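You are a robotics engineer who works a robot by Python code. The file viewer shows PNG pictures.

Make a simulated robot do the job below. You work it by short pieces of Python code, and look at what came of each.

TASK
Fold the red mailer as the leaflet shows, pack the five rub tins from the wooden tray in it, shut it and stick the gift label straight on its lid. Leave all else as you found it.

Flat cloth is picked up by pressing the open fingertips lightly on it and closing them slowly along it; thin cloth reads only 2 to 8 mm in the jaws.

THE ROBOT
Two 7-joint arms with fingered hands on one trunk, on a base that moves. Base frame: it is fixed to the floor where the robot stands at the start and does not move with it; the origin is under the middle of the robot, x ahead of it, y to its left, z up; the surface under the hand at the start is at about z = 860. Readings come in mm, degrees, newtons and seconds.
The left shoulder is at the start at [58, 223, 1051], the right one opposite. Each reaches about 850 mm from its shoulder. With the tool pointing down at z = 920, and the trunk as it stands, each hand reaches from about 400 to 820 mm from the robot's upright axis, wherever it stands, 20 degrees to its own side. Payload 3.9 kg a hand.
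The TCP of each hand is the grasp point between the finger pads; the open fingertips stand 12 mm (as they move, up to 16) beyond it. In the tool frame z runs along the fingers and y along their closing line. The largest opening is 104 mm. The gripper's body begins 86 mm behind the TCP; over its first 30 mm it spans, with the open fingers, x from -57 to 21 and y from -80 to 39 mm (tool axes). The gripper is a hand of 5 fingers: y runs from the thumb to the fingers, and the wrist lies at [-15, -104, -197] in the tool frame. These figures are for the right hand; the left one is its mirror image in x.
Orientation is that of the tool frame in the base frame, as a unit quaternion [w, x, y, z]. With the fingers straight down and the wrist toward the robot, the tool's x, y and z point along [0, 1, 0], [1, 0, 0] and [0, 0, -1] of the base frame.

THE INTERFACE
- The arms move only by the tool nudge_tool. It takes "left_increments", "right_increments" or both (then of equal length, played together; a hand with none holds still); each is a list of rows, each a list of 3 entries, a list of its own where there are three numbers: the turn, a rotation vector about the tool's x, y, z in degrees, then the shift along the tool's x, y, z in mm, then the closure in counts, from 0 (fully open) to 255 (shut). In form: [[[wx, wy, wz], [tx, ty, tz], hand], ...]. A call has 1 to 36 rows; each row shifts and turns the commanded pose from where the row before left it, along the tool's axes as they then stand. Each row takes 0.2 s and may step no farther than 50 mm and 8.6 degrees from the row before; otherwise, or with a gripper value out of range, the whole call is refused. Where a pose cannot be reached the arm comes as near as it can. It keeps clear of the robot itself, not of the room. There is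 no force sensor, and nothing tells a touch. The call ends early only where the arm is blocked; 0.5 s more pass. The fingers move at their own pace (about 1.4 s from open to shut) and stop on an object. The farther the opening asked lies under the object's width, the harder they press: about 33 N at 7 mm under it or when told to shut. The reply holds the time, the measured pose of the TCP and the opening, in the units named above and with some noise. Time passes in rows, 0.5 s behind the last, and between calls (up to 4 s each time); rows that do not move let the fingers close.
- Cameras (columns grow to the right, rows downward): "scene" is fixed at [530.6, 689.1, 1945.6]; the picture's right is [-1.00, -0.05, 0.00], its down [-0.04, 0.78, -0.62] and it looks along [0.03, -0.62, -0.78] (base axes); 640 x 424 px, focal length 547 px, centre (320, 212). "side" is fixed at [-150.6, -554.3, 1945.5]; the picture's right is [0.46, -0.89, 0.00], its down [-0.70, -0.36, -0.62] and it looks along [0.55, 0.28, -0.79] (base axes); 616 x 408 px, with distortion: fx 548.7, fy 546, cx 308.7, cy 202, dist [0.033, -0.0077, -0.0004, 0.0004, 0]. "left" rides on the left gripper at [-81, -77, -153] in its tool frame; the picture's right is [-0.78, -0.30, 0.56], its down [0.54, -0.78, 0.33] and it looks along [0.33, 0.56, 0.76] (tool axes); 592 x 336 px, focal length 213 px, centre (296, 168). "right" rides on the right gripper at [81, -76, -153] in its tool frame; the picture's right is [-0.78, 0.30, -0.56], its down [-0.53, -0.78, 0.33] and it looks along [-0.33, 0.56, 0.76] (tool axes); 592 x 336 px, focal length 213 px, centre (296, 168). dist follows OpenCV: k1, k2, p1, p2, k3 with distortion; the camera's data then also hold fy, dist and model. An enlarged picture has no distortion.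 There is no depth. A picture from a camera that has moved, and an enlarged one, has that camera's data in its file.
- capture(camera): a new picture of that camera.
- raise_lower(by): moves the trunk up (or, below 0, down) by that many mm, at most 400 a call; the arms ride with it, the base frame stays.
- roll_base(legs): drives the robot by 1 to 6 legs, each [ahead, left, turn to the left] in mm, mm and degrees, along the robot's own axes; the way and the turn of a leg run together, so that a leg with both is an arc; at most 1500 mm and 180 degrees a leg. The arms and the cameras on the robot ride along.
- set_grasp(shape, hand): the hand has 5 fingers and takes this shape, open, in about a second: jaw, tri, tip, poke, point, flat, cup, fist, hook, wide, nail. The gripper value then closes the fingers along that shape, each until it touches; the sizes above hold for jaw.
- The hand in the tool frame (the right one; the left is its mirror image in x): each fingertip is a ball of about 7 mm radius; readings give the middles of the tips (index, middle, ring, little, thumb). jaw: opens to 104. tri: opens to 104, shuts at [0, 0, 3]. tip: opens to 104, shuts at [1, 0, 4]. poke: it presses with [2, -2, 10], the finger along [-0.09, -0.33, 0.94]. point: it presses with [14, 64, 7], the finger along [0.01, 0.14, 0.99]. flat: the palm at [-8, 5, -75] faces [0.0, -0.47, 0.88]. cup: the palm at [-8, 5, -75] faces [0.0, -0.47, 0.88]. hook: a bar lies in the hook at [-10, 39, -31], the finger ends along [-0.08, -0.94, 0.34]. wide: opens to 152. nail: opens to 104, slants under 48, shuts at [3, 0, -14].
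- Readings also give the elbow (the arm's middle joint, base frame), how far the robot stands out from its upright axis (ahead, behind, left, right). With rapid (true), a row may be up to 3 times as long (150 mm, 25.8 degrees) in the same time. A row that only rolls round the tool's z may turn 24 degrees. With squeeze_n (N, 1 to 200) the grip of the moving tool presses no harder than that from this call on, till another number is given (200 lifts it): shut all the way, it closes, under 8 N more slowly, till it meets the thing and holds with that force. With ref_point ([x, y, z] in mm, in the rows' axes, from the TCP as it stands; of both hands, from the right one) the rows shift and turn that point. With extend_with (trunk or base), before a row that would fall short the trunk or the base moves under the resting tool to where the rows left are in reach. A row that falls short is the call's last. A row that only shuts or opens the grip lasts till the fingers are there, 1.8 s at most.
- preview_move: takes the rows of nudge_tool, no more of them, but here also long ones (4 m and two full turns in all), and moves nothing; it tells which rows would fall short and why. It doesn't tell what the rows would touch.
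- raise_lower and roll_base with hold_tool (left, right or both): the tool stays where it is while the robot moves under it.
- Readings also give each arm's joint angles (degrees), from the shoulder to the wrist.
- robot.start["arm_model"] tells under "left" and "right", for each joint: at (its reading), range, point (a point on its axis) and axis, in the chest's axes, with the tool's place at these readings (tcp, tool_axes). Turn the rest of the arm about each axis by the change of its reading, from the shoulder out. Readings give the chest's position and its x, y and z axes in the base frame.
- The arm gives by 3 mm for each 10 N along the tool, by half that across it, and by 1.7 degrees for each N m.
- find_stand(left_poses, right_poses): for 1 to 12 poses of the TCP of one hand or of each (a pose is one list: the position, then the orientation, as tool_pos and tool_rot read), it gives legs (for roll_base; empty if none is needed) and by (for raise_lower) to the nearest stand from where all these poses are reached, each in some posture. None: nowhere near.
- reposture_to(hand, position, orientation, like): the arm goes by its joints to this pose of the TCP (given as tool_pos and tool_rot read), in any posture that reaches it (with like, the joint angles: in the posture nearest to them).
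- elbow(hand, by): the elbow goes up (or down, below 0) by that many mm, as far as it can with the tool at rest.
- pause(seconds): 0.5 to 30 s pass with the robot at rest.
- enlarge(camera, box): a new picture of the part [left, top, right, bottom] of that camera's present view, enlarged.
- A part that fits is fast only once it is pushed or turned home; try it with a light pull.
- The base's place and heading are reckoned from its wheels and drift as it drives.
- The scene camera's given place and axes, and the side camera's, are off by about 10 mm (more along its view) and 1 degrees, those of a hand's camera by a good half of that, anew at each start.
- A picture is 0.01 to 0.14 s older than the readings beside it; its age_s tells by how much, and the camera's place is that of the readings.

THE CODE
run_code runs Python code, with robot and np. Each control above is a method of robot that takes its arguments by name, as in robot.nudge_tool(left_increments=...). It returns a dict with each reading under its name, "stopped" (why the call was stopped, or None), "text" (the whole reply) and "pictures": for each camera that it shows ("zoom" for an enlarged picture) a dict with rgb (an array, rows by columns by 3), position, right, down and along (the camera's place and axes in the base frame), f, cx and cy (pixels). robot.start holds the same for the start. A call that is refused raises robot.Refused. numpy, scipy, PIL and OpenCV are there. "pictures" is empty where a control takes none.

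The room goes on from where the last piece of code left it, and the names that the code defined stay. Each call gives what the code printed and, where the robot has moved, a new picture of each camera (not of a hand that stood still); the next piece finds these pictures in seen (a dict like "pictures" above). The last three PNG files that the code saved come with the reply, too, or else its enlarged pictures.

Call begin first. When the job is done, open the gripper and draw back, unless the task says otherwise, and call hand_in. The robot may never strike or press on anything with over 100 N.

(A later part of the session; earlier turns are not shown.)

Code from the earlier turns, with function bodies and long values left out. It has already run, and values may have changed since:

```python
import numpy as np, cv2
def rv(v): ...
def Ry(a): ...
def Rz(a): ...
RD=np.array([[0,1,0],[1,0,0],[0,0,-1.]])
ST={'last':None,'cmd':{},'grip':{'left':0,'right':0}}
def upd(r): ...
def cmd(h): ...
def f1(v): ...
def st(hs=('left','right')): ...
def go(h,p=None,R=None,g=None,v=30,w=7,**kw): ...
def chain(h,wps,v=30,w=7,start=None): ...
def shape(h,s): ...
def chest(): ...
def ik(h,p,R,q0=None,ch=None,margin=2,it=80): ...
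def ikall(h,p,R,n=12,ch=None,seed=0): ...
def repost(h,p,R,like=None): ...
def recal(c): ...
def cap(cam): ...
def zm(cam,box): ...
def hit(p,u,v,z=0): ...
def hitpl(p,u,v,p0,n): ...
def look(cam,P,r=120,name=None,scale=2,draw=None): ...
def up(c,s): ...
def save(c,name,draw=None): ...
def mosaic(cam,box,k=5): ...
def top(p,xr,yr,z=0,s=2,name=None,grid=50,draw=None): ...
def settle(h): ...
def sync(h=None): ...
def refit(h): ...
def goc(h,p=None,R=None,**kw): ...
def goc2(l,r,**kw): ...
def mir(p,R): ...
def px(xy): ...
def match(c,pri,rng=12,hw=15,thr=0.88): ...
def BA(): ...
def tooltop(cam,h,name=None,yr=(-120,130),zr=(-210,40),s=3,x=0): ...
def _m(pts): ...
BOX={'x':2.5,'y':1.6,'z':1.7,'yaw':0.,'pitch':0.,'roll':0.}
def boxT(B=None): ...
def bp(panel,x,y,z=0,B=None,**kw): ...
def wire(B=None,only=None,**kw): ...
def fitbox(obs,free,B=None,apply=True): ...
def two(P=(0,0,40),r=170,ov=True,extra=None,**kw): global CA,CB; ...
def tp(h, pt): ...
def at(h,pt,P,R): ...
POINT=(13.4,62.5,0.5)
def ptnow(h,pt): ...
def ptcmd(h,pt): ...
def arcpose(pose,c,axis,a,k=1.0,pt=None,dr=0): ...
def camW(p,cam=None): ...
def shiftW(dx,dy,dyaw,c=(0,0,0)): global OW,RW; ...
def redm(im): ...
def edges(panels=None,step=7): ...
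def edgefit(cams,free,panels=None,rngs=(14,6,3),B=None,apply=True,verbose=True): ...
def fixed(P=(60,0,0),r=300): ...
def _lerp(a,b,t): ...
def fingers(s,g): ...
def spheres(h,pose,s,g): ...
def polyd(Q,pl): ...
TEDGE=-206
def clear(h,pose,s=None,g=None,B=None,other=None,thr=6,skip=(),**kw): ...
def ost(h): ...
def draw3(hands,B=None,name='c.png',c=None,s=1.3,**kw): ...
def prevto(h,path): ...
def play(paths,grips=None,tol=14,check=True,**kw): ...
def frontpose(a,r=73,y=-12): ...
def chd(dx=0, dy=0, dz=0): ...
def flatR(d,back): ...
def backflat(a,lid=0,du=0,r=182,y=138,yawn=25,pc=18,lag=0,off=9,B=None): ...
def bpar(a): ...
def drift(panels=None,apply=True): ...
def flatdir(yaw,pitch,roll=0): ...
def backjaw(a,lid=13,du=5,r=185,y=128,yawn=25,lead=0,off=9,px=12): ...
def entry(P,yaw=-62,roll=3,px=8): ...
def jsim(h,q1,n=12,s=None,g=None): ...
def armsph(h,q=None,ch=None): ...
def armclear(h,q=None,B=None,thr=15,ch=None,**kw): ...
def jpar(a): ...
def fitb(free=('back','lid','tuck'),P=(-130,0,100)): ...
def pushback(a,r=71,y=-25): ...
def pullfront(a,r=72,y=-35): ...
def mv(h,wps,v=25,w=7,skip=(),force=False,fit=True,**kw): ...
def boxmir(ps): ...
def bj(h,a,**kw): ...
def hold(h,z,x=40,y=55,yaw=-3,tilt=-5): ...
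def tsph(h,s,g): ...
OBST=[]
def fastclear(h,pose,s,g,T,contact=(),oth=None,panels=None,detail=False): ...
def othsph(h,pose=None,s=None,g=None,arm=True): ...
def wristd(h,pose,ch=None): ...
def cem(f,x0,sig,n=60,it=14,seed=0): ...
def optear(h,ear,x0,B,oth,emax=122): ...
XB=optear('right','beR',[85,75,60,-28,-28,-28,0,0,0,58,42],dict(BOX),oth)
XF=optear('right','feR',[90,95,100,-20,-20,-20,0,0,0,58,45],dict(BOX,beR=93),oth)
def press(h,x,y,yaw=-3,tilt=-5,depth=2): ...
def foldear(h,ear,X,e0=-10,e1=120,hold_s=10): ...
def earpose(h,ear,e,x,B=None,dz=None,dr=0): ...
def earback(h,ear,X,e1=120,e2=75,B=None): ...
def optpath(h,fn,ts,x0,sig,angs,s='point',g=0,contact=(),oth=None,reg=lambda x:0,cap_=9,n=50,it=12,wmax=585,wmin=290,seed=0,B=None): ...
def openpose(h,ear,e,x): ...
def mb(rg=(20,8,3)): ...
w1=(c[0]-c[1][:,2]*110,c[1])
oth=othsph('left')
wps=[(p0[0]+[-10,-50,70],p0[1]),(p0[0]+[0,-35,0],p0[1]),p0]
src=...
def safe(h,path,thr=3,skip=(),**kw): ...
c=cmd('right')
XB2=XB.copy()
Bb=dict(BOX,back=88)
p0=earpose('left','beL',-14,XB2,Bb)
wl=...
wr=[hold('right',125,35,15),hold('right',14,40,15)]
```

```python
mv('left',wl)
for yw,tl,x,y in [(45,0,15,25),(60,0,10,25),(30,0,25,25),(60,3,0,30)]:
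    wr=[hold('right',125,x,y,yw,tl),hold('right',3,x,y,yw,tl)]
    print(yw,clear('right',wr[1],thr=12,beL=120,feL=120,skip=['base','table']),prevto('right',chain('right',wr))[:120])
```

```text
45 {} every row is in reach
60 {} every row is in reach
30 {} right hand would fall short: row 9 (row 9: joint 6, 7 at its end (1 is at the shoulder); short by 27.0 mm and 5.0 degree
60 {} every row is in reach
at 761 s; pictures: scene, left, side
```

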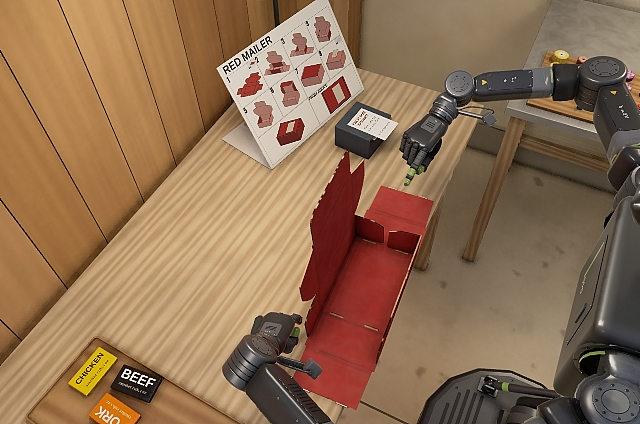

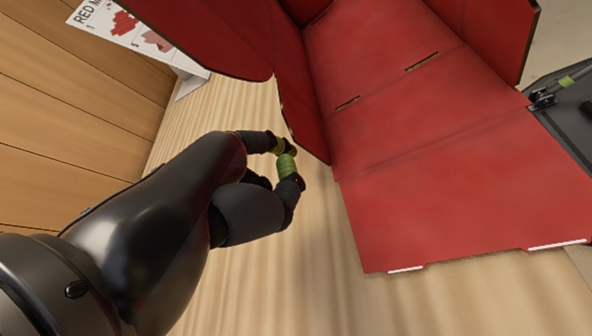

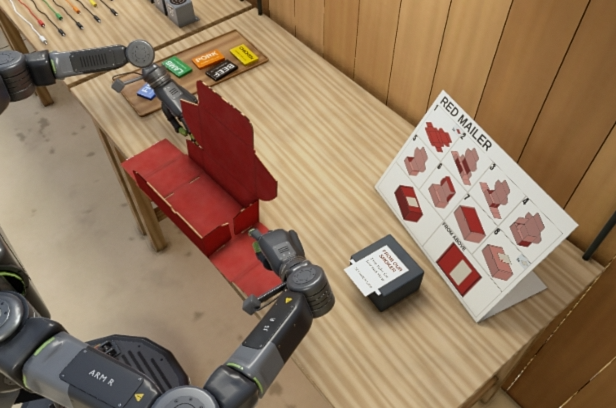

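```python
H=(12,25,55,0)
mv('right',[hold('right',125,*H),hold('right',14,*H)]); press('right',*H); st('right'); print(armclear('right',thr=30))
cs=fixed((-140,0,20),300)
edgefit(cs,['x','y','yaw'],panels=['inL','inR','outL','outR'],rngs=(6,3))
oth=othsph('right')
for e in [-10,20,60,100,120]:
    ps=earpose('left','beL',e,XB2,Bb); print(e,fastclear('left',ps,'point',0,boxT(dict(Bb,beL=max(e,0))),[('beL',['i3'])],oth,detail=True))
play({'left':[earpose('left','beL',e,XB2,Bb) for e in np.linspace(-10,120,33)]})
upd(robot.pause(seconds=8))
play({'left':earback('left','beL',XB2,e1=120,B=Bb)})
BOX['beL']=93
cs=fixed((-60,0,120),300); edgefit(cs,['back','lid'],panels=['duR','duL','tuck'],rngs=(20,8,3))
two((-130,60,50),130)
```

```text
right point p [-153.4, -33.2, 6.9] err [0.2, 0.2, 4.4] aerr 0.9 z [0.01, 0.01, -1.0] y [0.52, 0.85, 0.02] w 0.0 q [36, 13, -29, 105, -136, 89, 164] elb [-401, -288, 41]
{}
{'x': -142.26, 'y': 1.49, 'yaw': 4.01} n [65, 98] med res 0.40 
-10 (np.float64(8.879962534483962), 'beL:i2')
20 (np.float64(1.7170641047059032), 'beL:i2')
60 (np.float64(8.475543422129789), 'beL:i2')
100 (np.float64(11.374863805680164), 'beL:i2')
120 (np.float64(11.119837866146664), 'beL:i2')
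{'back': 85.66, 'lid': -0.45} n [94, 95] med res 0.67
at 787 s; pictures: scene, right, left, side, a.png, b.png
```

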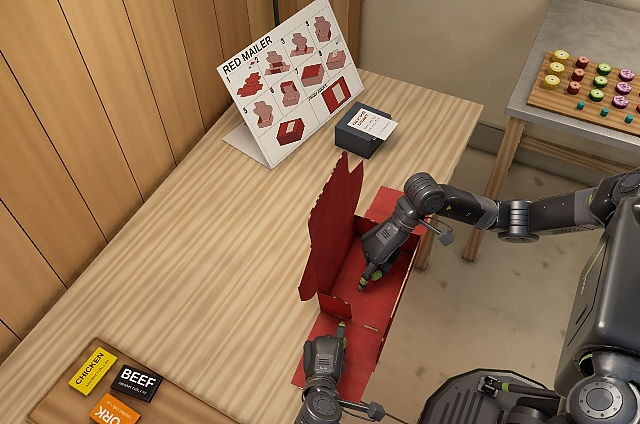

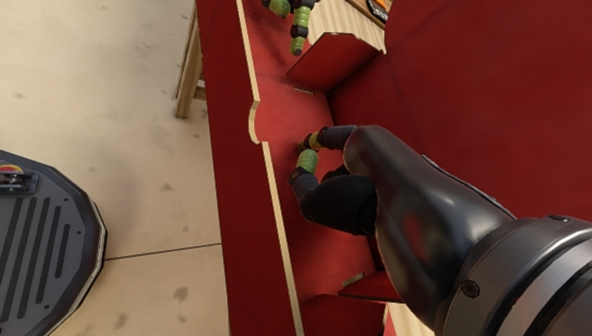

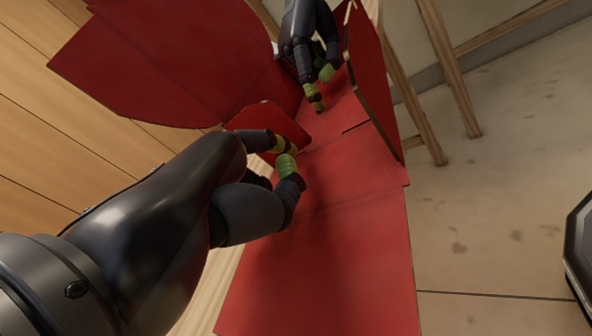

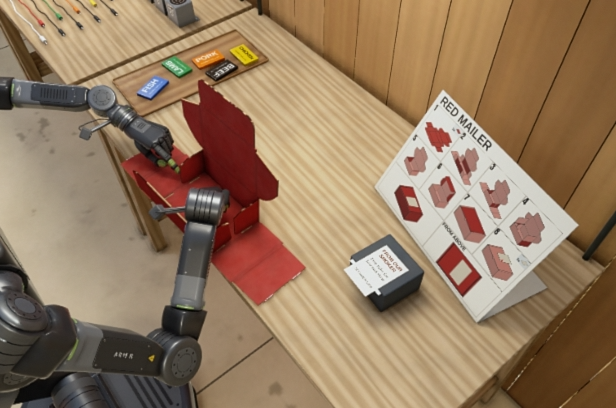

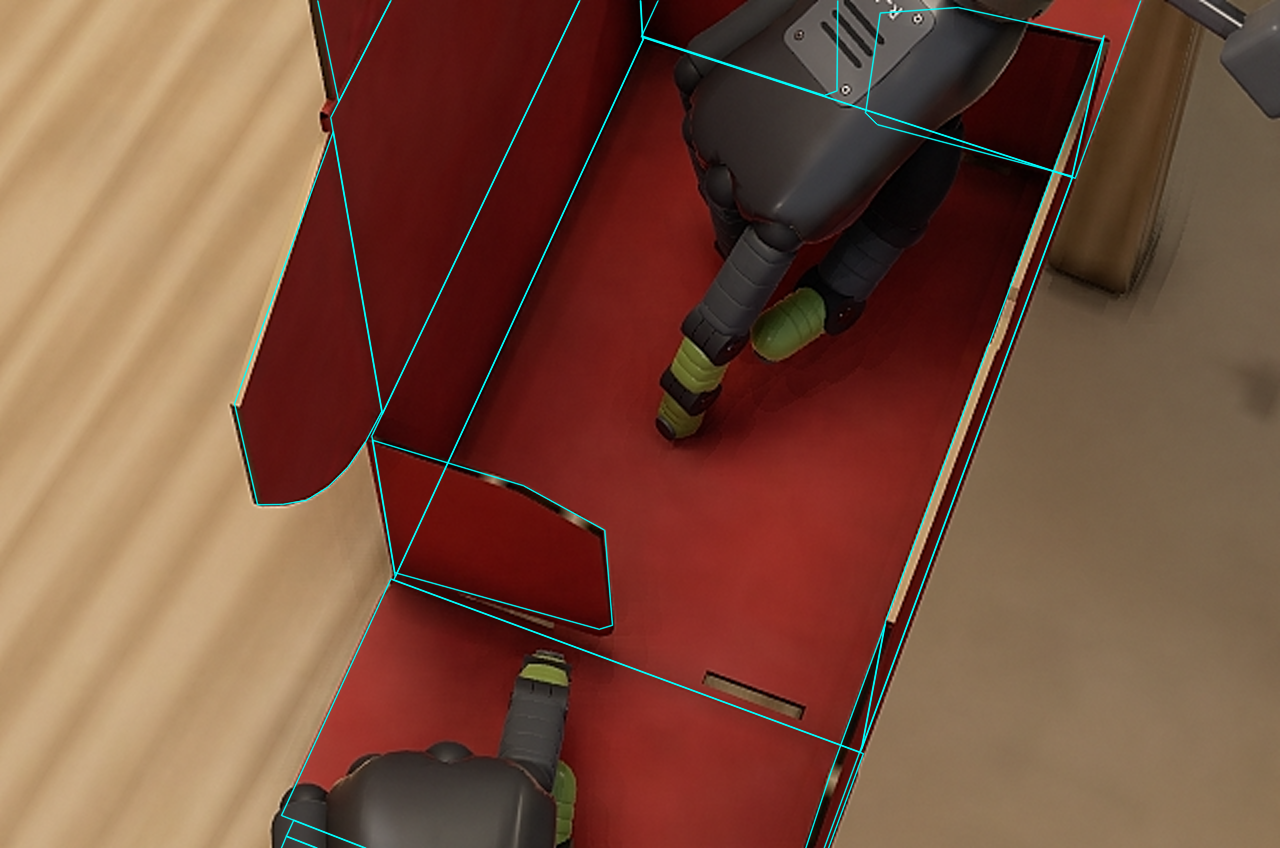

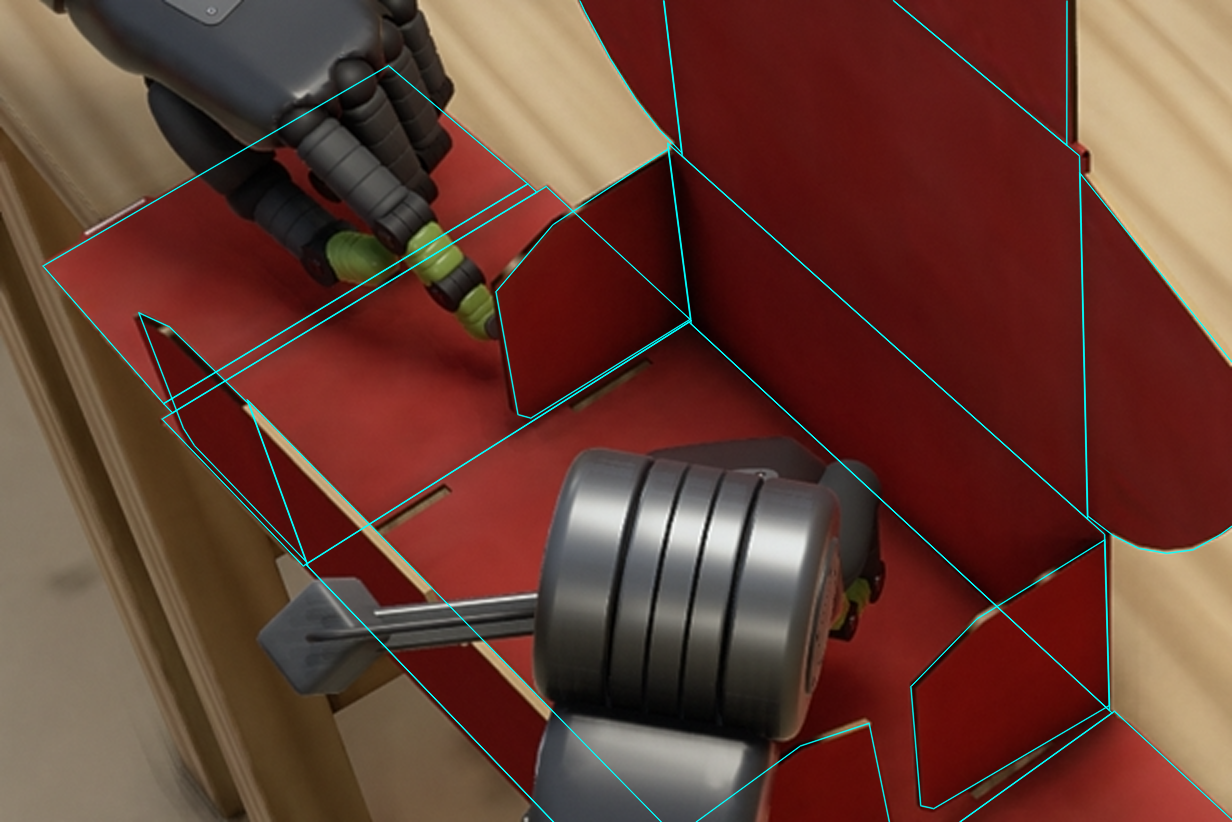

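```python
Bf=dict(BOX,front=90)
XF2=XF.copy(); XF2[0]=75; XF2[1]=85; XF2[3]=-20; XF2[6]=15; XF2[10]=30
for X in (XF,XF2):
  for e in [-12,0,20,40,60,80,100,120]:
    ps=earpose('left','feL',e,X,Bf); print(e,f1(ps[0]),fastclear('left',ps,'point',0,boxT(dict(Bf,feL=max(e,0))),[('feL',['i3'])],oth,detail=True),round(wristd('left',ps)))
  p0=earpose('left','feL',-12,X,Bf); c=cmd('left')
  wps=[(c[0]+[0,25,5],c[1]),(c[0]+[-10,45,95],c[1]),(p0[0]+[-5,5,85],p0[1]),(p0[0]+[-5,5,0],p0[1]),p0]
  print(safe('left',chain('left',wps,v=8,w=4),thr=8))
  print(prevto('left',chain('left',wps,v=50,w=15)+[earpose('left','feL',e,X,Bf) for e in np.linspace(-10,120,14)]))
```

```text
-12 [-283.0, 210.6, 21.1] (np.float64(21.131062521240242), 'feL:i2') 239
0 [-271.0, 214.7, 21.1] (np.float64(8.861232263107901), 'feL:i2') 248
20 [-240.8, 220.0, 19.6] (np.float64(9.676325241656855), 'feL:i2') 308
40 [-211.1, 216.3, 17.0] (np.float64(10.392426833078645), 'feL:i2') 370
60 [-184.6, 204.4, 13.3] (np.float64(11.010953429361493), 'feL:i2') 431
80 [-172.1, 186.7, 10.4] (np.float64(11.937455536536554), 'feL:i2') 442
100 [-166.4, 166.2, 7.5] (np.float64(11.609869950331518), 'feL:i2') 447
120 [-168.0, 145.3, 4.7] (np.float64(10.061997322911783), 'feL:i2') 447
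{}
left hand would fall short: row 6, 7, 8 (row 6: joint 4 at its end (1 is at the shoulder); short by 27.0 mm and 6.0 degrees; another posture of the arm reaches the last pose; with extend_with the robot looks for a place from which the rows are in reach)
-12 [-259.0, 223.0, 28.0] (np.float64(16.313578431808434), 'feL:i2') 308
0 [-247.0, 227.0, 28.0] (np.float64(4.043748173676063), 'feL:i2') 320
20 [-221.7, 227.0, 23.3] (np.float64(6.244249151846425), 'feL:i2') 370
40 [-197.6, 219.2, 17.6] (np.float64(8.36430211470989), 'feL:i2') 417
60 [-177.1, 204.3, 10.8] (np.float64(10.263817917977722), 'feL:i2') 460
80 [-167.0, 186.6, 8.0] (np.float64(11.798130457171066), 'feL:i2') 462
100 [-163.8, 166.1, 5.1] (np.float64(11.737175912615317), 'feL:i2') 459
120 [-167.8, 145.3, 2.3] (np.float64(10.090458279064205), 'feL:i2') 449
{}
every row is in reach
at 787 s; pictures: scene, side
```

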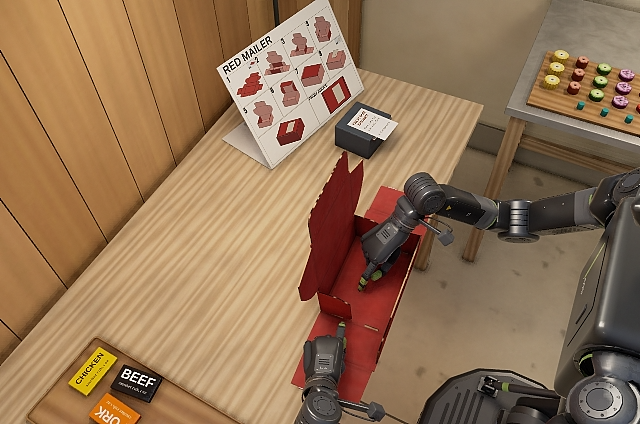

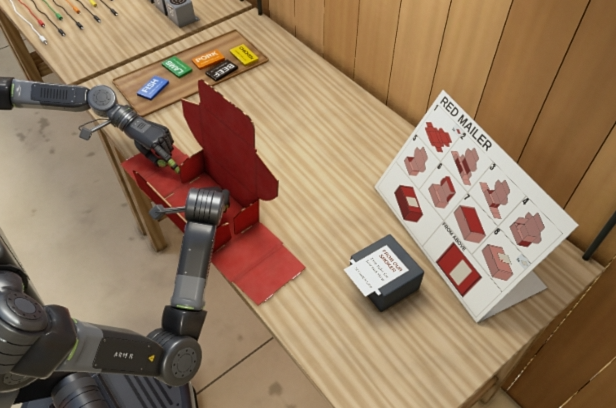

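```python
mv('left',wps)
play({'left':[earpose('left','feL',e,XF2,Bf) for e in np.linspace(-9,120,33)]})
upd(robot.pause(seconds=8))
play({'left':earback('left','feL',XF2,e1=120,B=Bf)})
BOX['feL']=93; BOX['front']=88
c=cmd('left'); mv('left',[(c[0]+[0,25,5],c[1]),(c[0]+[-10,110,80],c[1])],skip=['feL:i'])
two((-140,40,50),150); st()
```

```text
left point p [-177.5, 303.5, 78.6] err [-2.1, 0.5, 0.4] aerr 0.2 z [0.09, -0.48, -0.87] y [0.15, -0.86, 0.48] w 96.1 q [61, 73, -67, 87, 149, -66, -89] elb [-493, 531, 253]
right point p [-152.1, -34.2, 5.7] err [1.5, -0.8, 3.2] aerr 1.0 z [0.01, 0.01, -1.0] y [0.52, 0.86, 0.02] w 96.6 q [36, 13, -29, 105, -136, 89, 164] elb [-400, -284, 40]
at 811 s; pictures: scene, right, left, side, a.png, b.png
```

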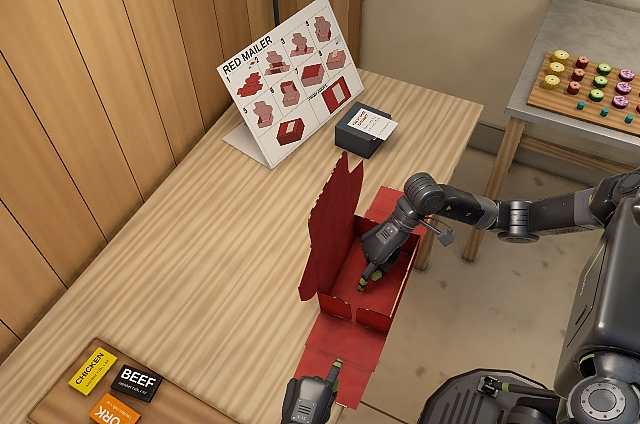

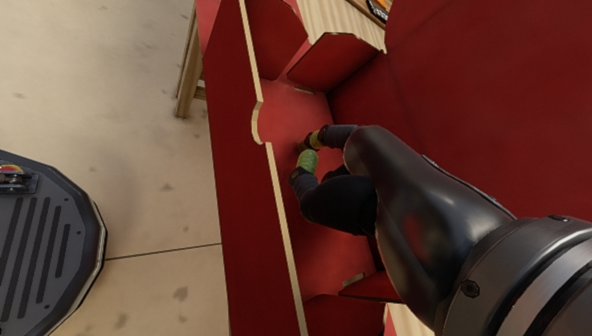

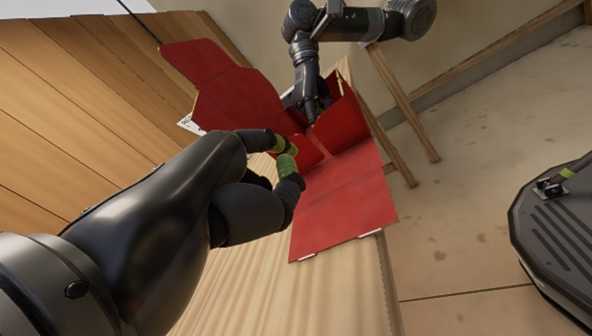

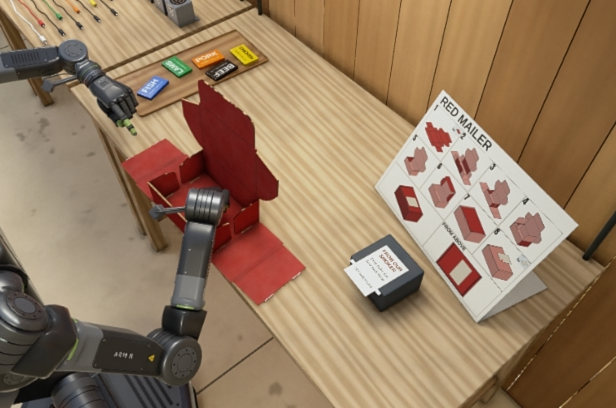

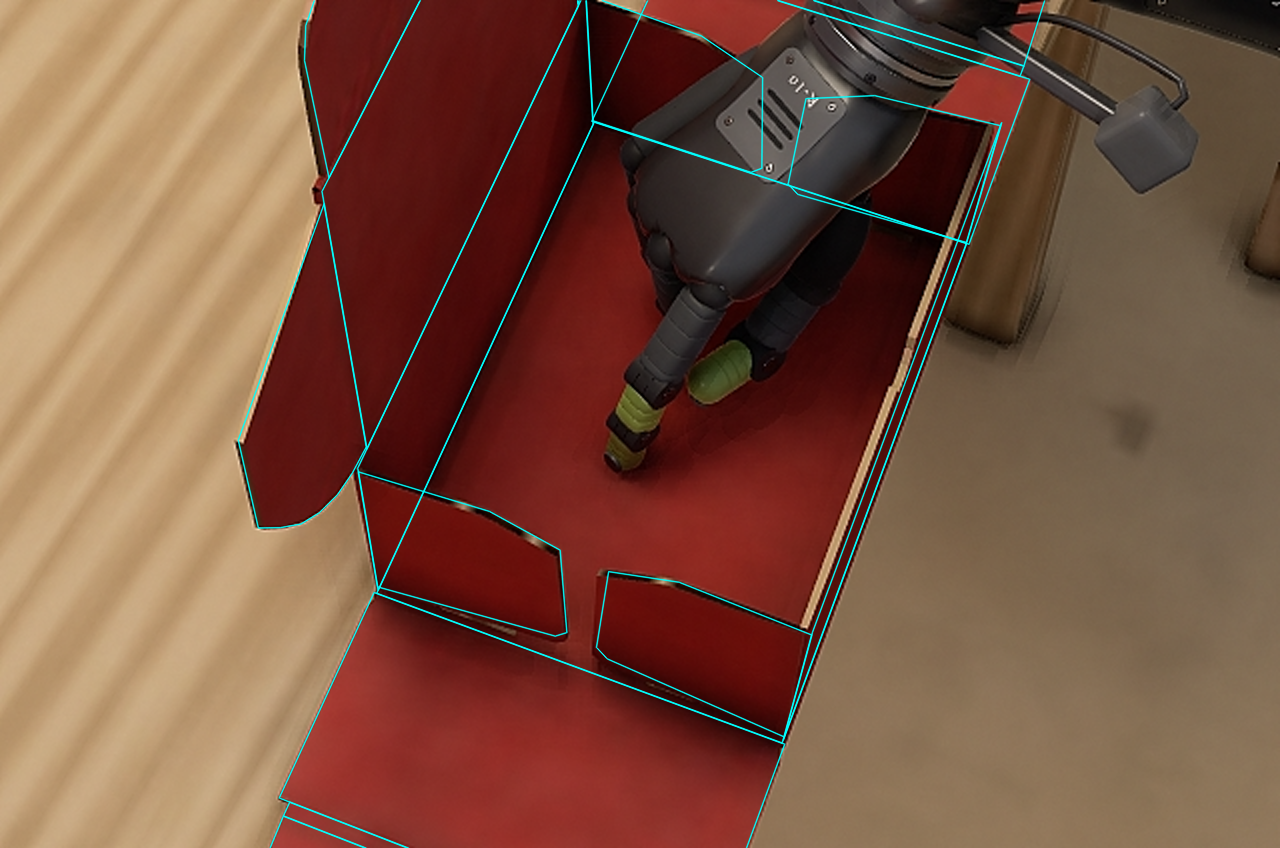

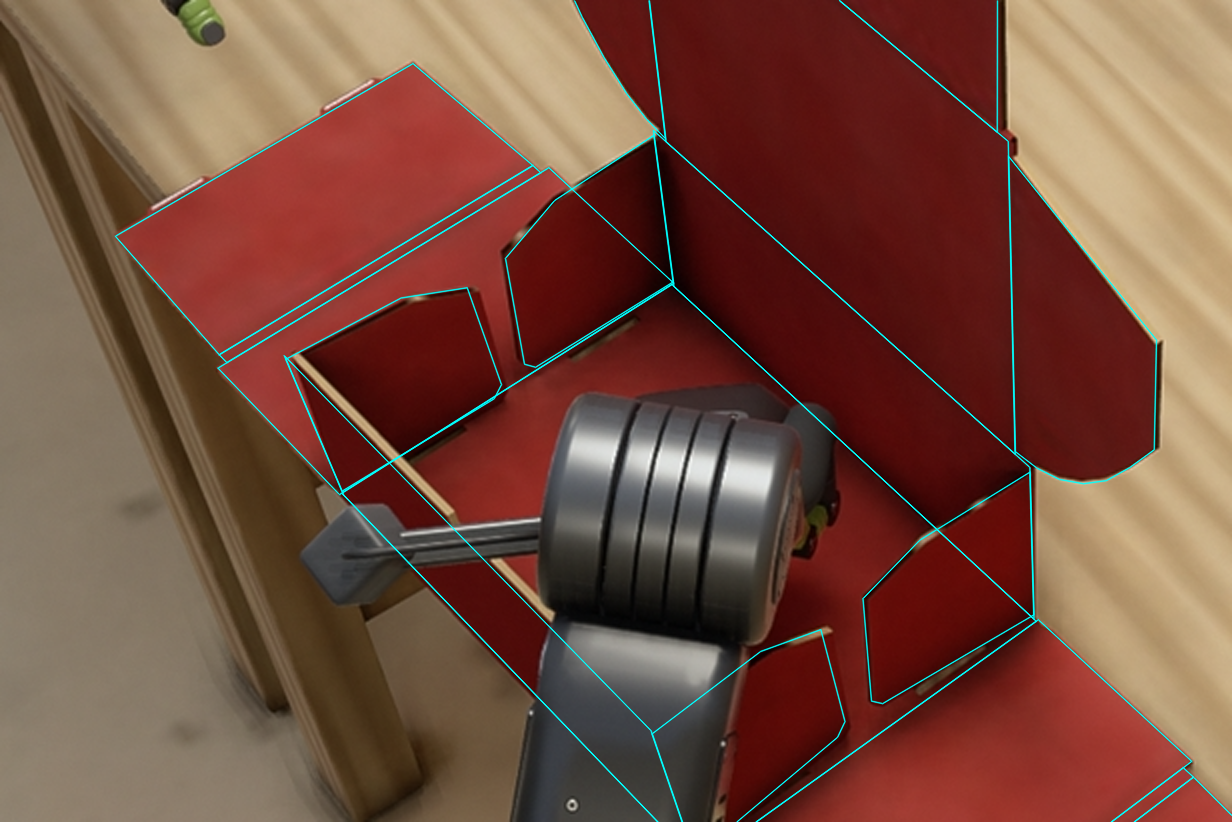

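```python
BOX['front']=90.3
src='''
def sang(u,S):
    o=min(u,90); th=max(u-90,0)+np.interp(u,[0,90,150],[0,6,0]); return {'out'+S:o,'sp'+S:th/2,'in'+S:th/2}
SKN=[0,25,55,90,150,210]
def sidepose(h,u,x):
    S='L' if h=='left' else 'R'; s=1 if h=='left' else -1; I=lambda v:np.interp(u,SKN,v)
    R=Rz(BOX['yaw']-s*I(x[0:6]))@Ry(I(x[6:12]))@rv(np.array([0,0,s*I(x[12:18])]))@RD
    return at(h,POINT,bp('in'+S,I(x[18:24]),s*(203+np.interp(u,[0,90,210],x[24:27])),-9.4,**sang(u,S)),R)
'''
open('lib11.py','a').write(src); exec(src)
XS=np.array([15,35,70,88,88,88, -58,-55,-48,-40,-15,10, 0,0,0,0,0,0, -57,-50,-25,-5,0,0, 40,45,55.])
for u in [-5,0,5,12,25,40,55,70,90,120,150,180,210]:
    ps=sidepose('left',u,XS); A=sang(max(u,0),'L')
    print(u,f1(ps[0]),round(wristd('left',ps)),clear('left',ps,other=ost('right'),thr=6,**A))
p0=sidepose('left',-5,XS); c=cmd('left')
wps=[(p0[0]+[-45,15,70],p0[1]),(p0[0]+[-35,10,0],p0[1]),p0]
print(prevto('left',chain('left',wps,v=50,w=15)+[sidepose('left',u,XS) for u in np.linspace(0,210,20)]))
```

```text
-5 [-246.4, 258.1, -71.8] 389 {'table:i3': 2.8}
0 [-246.5, 259.5, -60.4] 379 {'inL:i2': -0.7, 'inL:i3': 0.2, 'table:i3': 2.9}
5 [-244.2, 262.4, -48.4] 373 {'inL:i2': -0.8, 'inL:i3': 0.5, 'table:i3': 2.4}
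12 [-240.7, 264.7, -31.4] 367 {'inL:i2': 0.1, 'inL:i3': 0.5}
25 [-232.8, 263.2, -0.6] 363 {'inL:i2': 3.0, 'inL:i3': 0.5}
40 [-211.0, 255.8, 33.2] 390 {'inL:i3': 0.5}
55 [-185.7, 237.9, 61.9] 435 {'inL:i3': 0.5}
70 [-169.8, 210.6, 83.3] 448 {'inL:i3': 0.5}
90 [-147.1, 166.8, 98.3] 476 {'inL:i3': 0.5}
120 [-143.7, 150.6, 108.7] 461 {'inL:i3': 0.5}
150 [-140.2, 133.8, 109.1] 455 {'inL:i3': 0.5}
180 [-139.4, 120.8, 98.0] 455 {'inL:i3': 0.5}
210 [-139.2, 119.1, 81.6] 462 {'inL:i3': 0.5}
every row is in reach
at 811 s; pictures: scene, side
```

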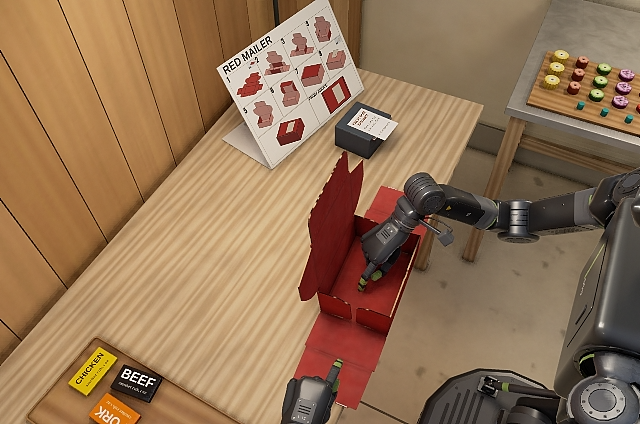

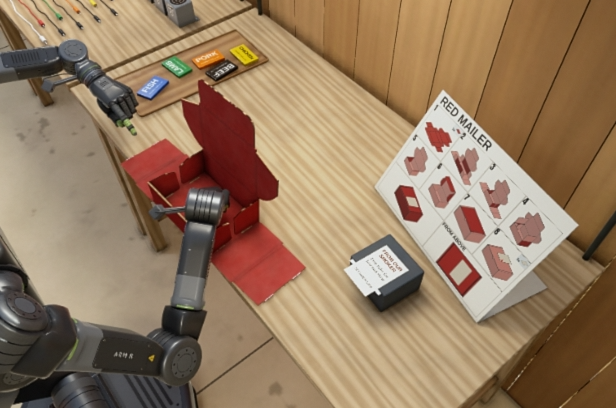

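```python
H2=(8,5,55,0)
for u in [150,180,210,240]: print(u,clear('right',hold('right',6,*H2),thr=25,skip=['base','table'],**sang(u,'L')))
go('right',*hold('right',14,*H),v=5); refit('right'); goc('right',*hold('right',14,*H2)); press('right',*H2,depth=1.5); st('right')
cs=fixed((-140,0,20),300)
edgefit(cs,['x','y','yaw'],panels=['inL','inR','outL','outR'],rngs=(6,3))
XS[18]=-58.5
p0=sidepose('left',-5,XS)
wps=[(p0[0]+[-45,15,90],p0[1]),(p0[0]+[-35,10,0],p0[1]),(p0[0]+[-4,0,0],p0[1])]
mv('left',wps); st('left')
two(bp('inL',-60,240),70,extra=[ptnow('left',POINT),np.array([[TEDGE,100,0],[TEDGE,350,0.]])])
```

```text
150 {'beR:l2': 20.2, 'beR:l3': 18.4, 'beR:palm': 21.4, 'feR:l2': 24.7, 'feR:l3': 20.6, 'feR:palm': 24.7, 'front:t1': 23.0}
180 {'beR:l2': 20.2, 'beR:l3': 18.4, 'beR:palm': 21.4, 'feR:l2': 24.7, 'feR:l3': 20.6, 'feR:palm': 24.7, 'front:t1': 23.0}
210 {'beR:l2': 20.2, 'beR:l3': 18.4, 'beR:palm': 21.4, 'feR:l2': 24.7, 'feR:l3': 20.6, 'feR:palm': 24.7, 'front:t1': 23.0}
240 {'beR:l2': 20.2, 'beR:l3': 18.4, 'beR:palm': 21.4, 'feR:l2': 24.7, 'feR:l3': 20.6, 'feR:palm': 24.7, 'front:t1': 23.0}
right point p [-154.5, -54.5, 7.4] err [0.9, -1.0, 5.4] aerr 0.9 z [0.0, 0.01, -1.0] y [0.51, 0.86, 0.01] w 0.0 q [35, 16, -27, 106, -134, 90, 162] elb [-405, -302, 37]
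{'x': -142.32, 'y': 1.46, 'yaw': 4.04} n [73, 97] med res 0.42 
left point p [-252.5, 256.7, -71.9] err [-0.2, -1.0, -0.0] aerr 0.3 z [0.84, -0.16, -0.53] y [0.52, -0.1, 0.85] w 96.1 q [-31, 4, 14, 112, 136, -27, -125] elb [-758, 252, 16]
at 821 s; pictures: scene, right, left, side, a.png, b.png
```

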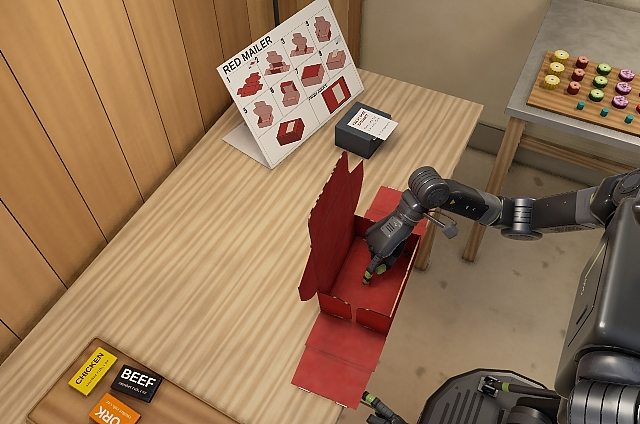

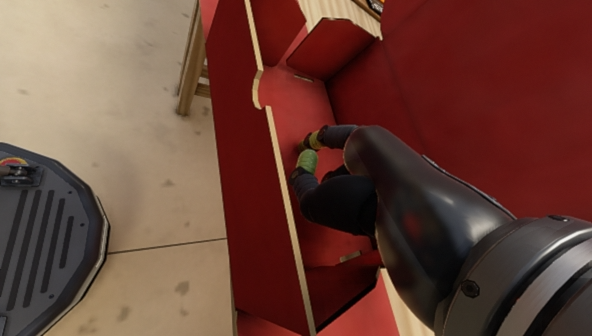

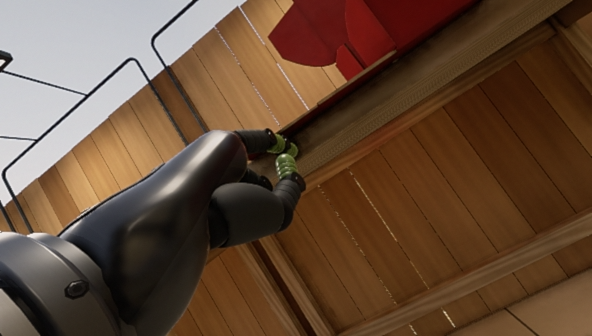

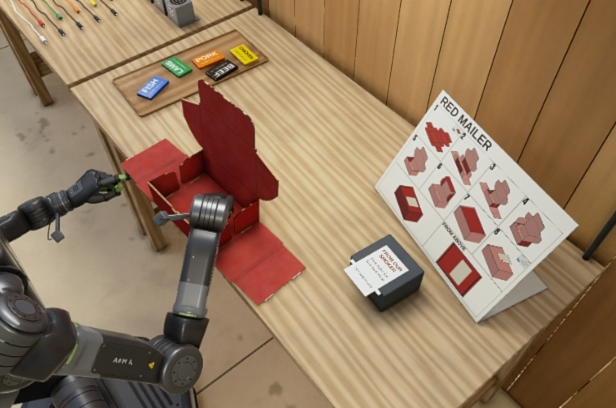

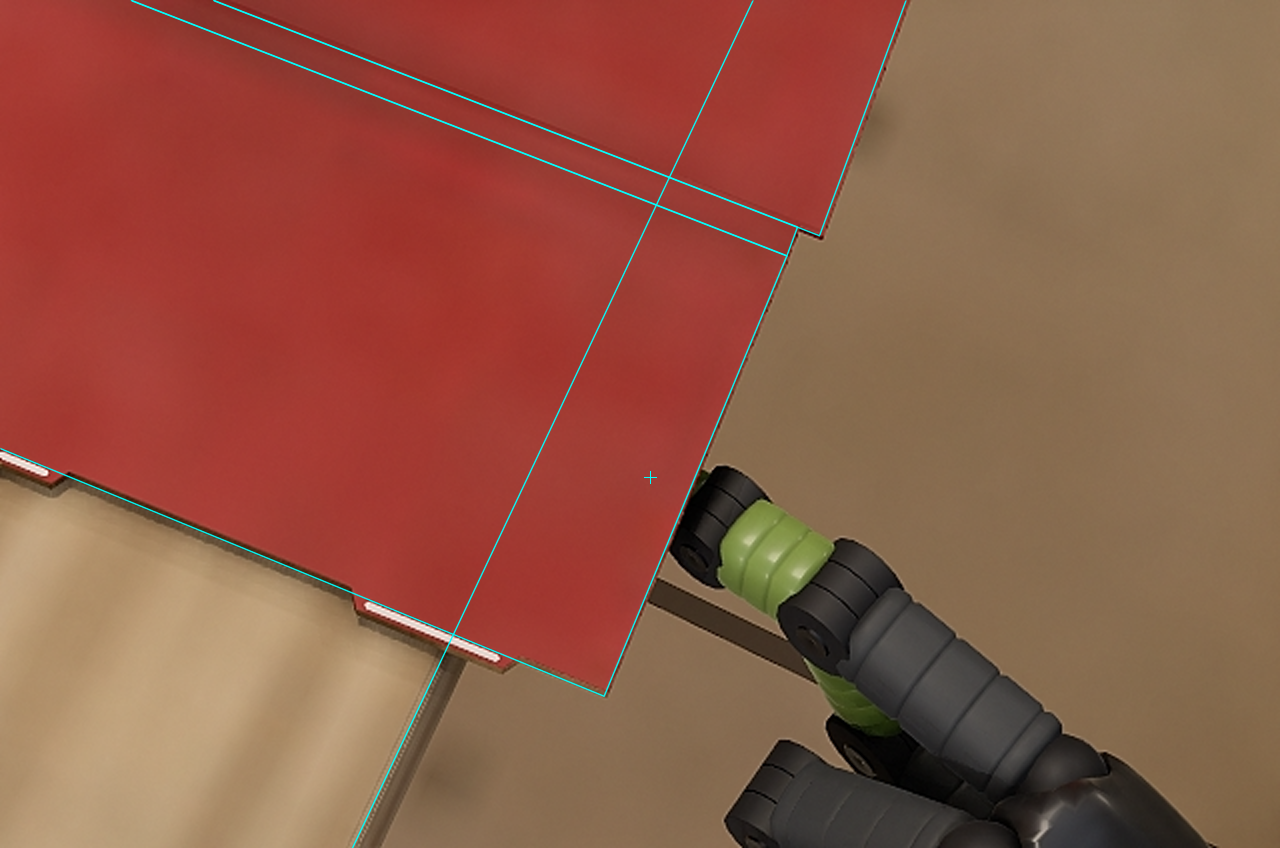

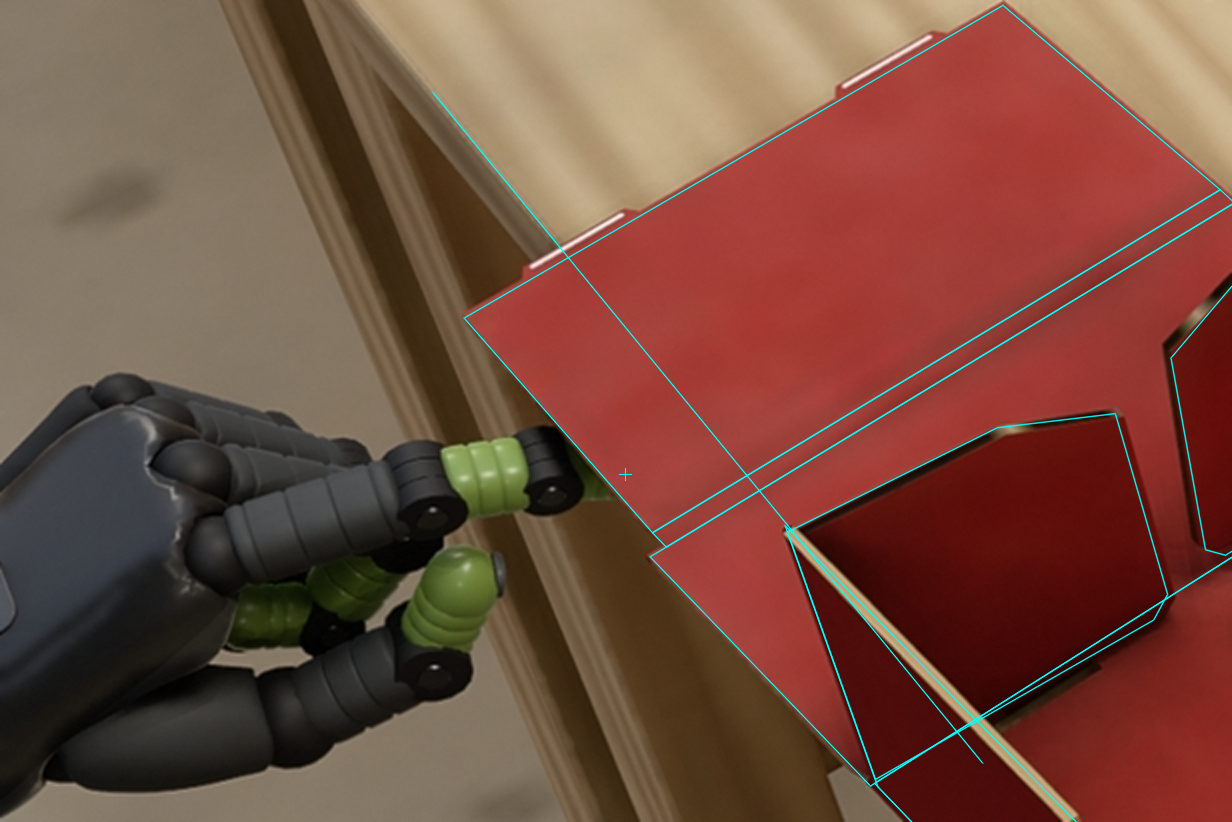

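```python
play({'left':[sidepose('left',u,XS) for u in np.linspace(-4,45,18)]})
look('side',bp('base',0,150,60),130,'c.png',draw=wire(**sang(45,'L')))
play({'left':[sidepose('left',u,XS) for u in np.linspace(48,88,14)]}); st()
two(bp('base',0,110,80),130,**sang(88,'L'))
```

```text
left point p [-149.9, 169.6, 99.4] err [-0.3, -1.9, 1.8] aerr 0.2 z [0.08, -0.64, -0.76] y [0.09, -0.76, 0.65] w 96.1 q [38, 49, -30, 91, 127, -67, -71] elb [-443, 464, 126]
right point p [-155.2, -51.7, 7.4] err [0.1, 1.7, 5.4] aerr 1.1 z [0.01, 0.02, -1.0] y [0.51, 0.86, 0.02] w 96.3 q [35, 16, -27, 106, -134, 90, 163] elb [-407, -301, 40]
at 829 s; pictures: scene, left, side, c.png, a.png, b.png
```

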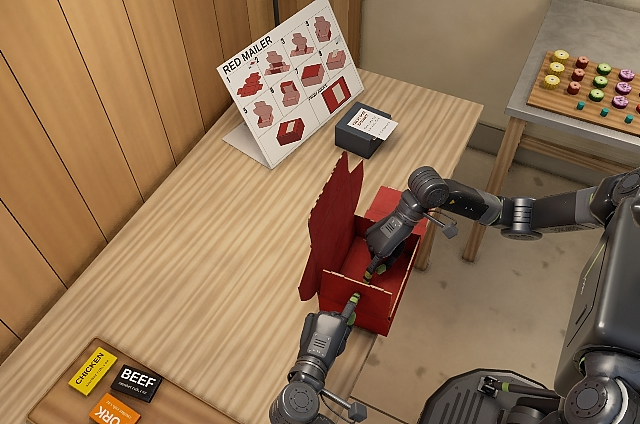

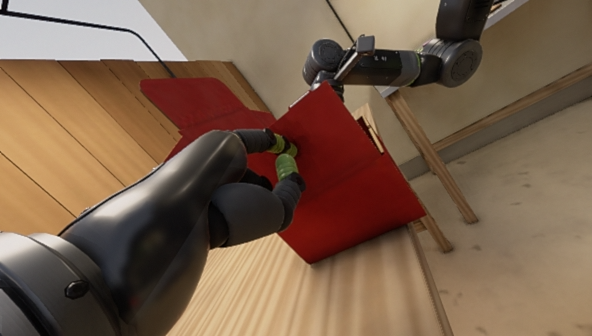

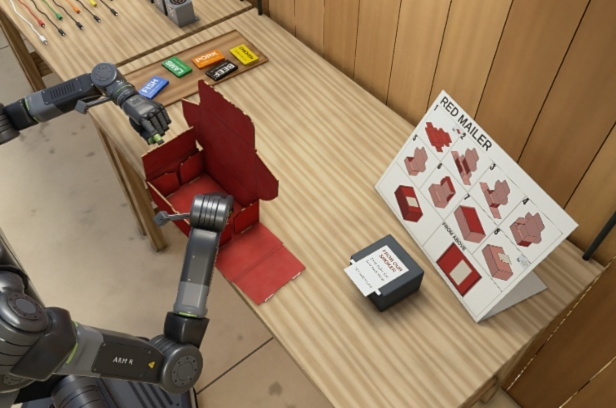

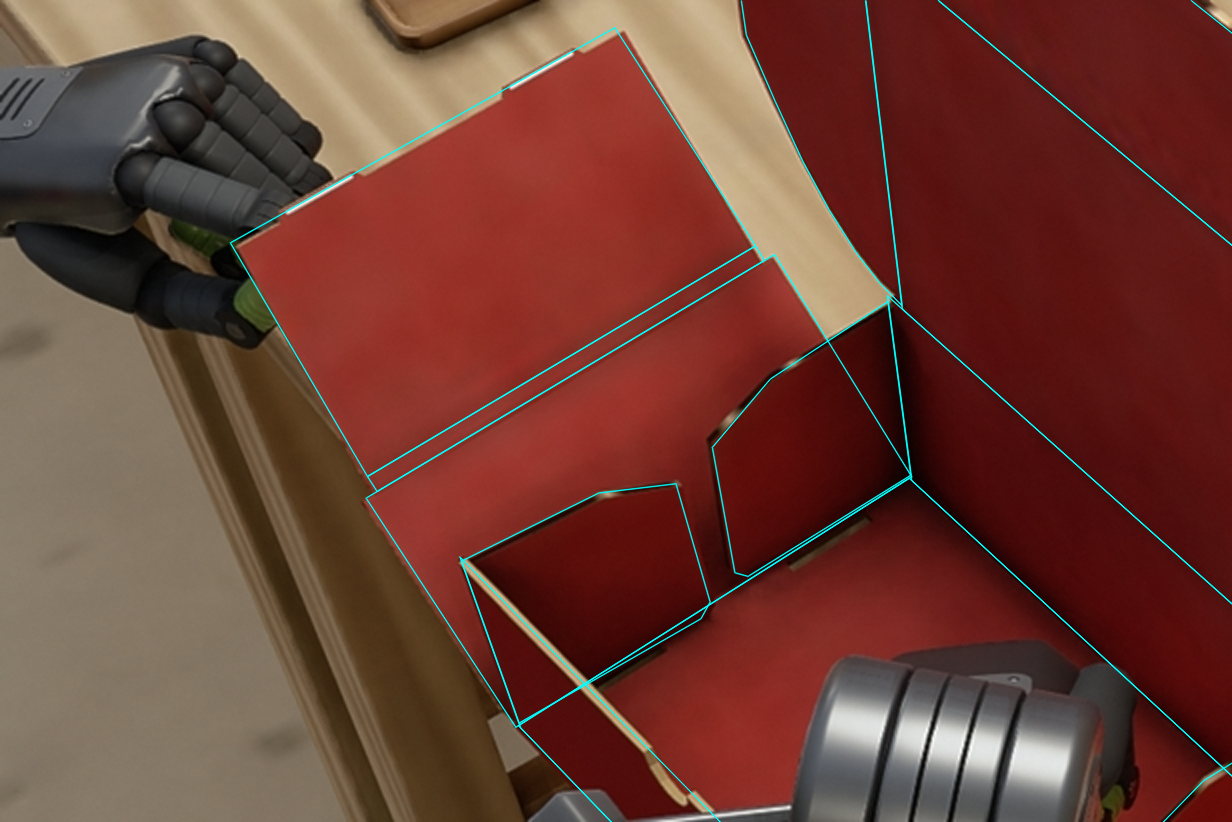

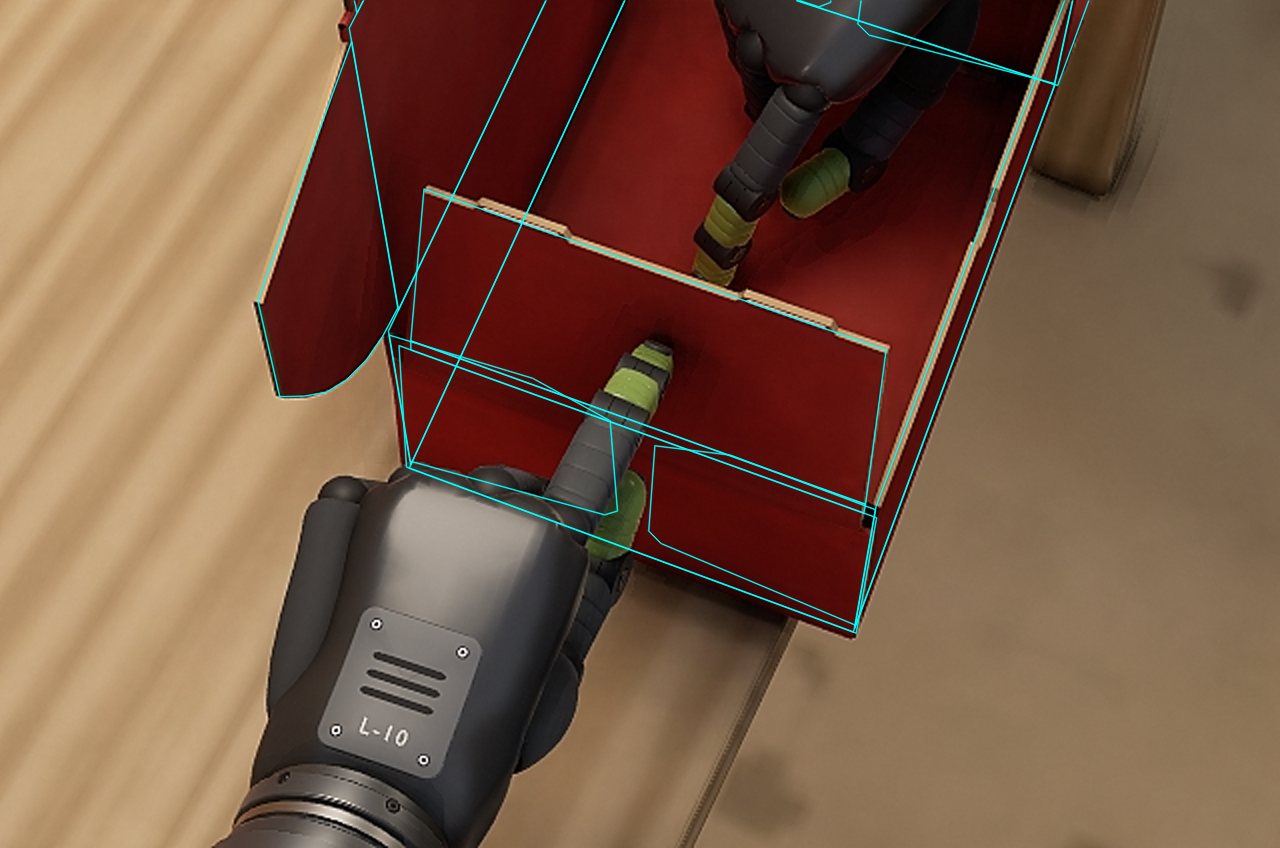

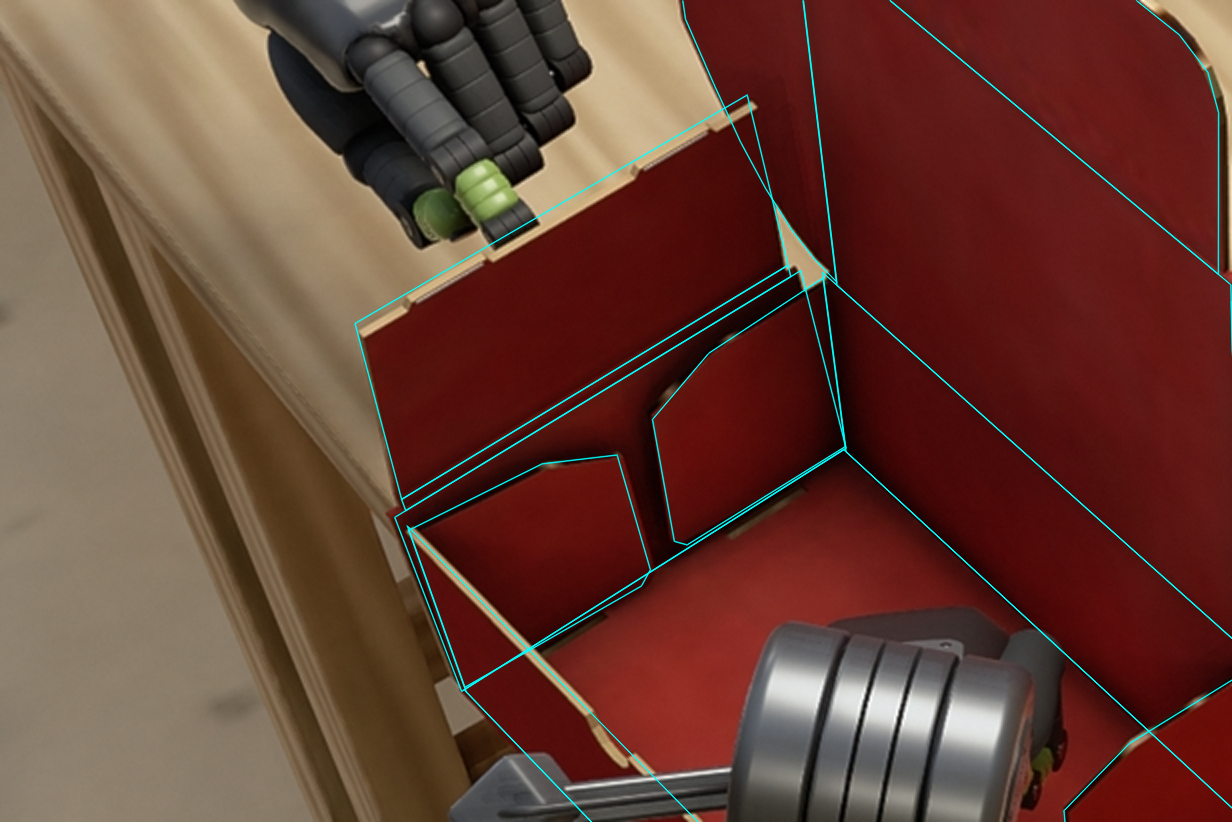

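```python
play({'left':[sidepose('left',u,XS) for u in np.linspace(90,98,4)]}); upd(robot.pause(seconds=10)); st('left')
two(bp('base',0,110,80),100,**sang(98,'L'))
c=cmd('left'); Yv=Rz(BOX['yaw'])[:,1]
play({'left':chain('left',[(c[0]+Yv*30+[0,0,-3],c[1]),(c[0]+Yv*70+[0,0,-15],c[1]),(c[0]+Yv*110+[0,0,-25],c[1])],v=8)})
BOX.update(outL=68)
cs=fixed((-140,120,60),200)
edgefit(cs,['outL','spL'],panels=['inL','outL'],rngs=(20,8,3))
two(bp('base',0,110,80),130)
```

```text
left point p [-146.2, 162.8, 102.8] err [0.2, -0.1, 0.8] aerr 0.3 z [0.06, -0.6, -0.8] y [0.08, -0.8, 0.6] w 96.1 q [42, 48, -32, 91, 124, -68, -67] elb [-432, 460, 133]
{'outL': 71.59, 'spL': -7.53} n [29, 45] med res 0.79
at 844 s; pictures: scene, left, side, a.png, b.png
```

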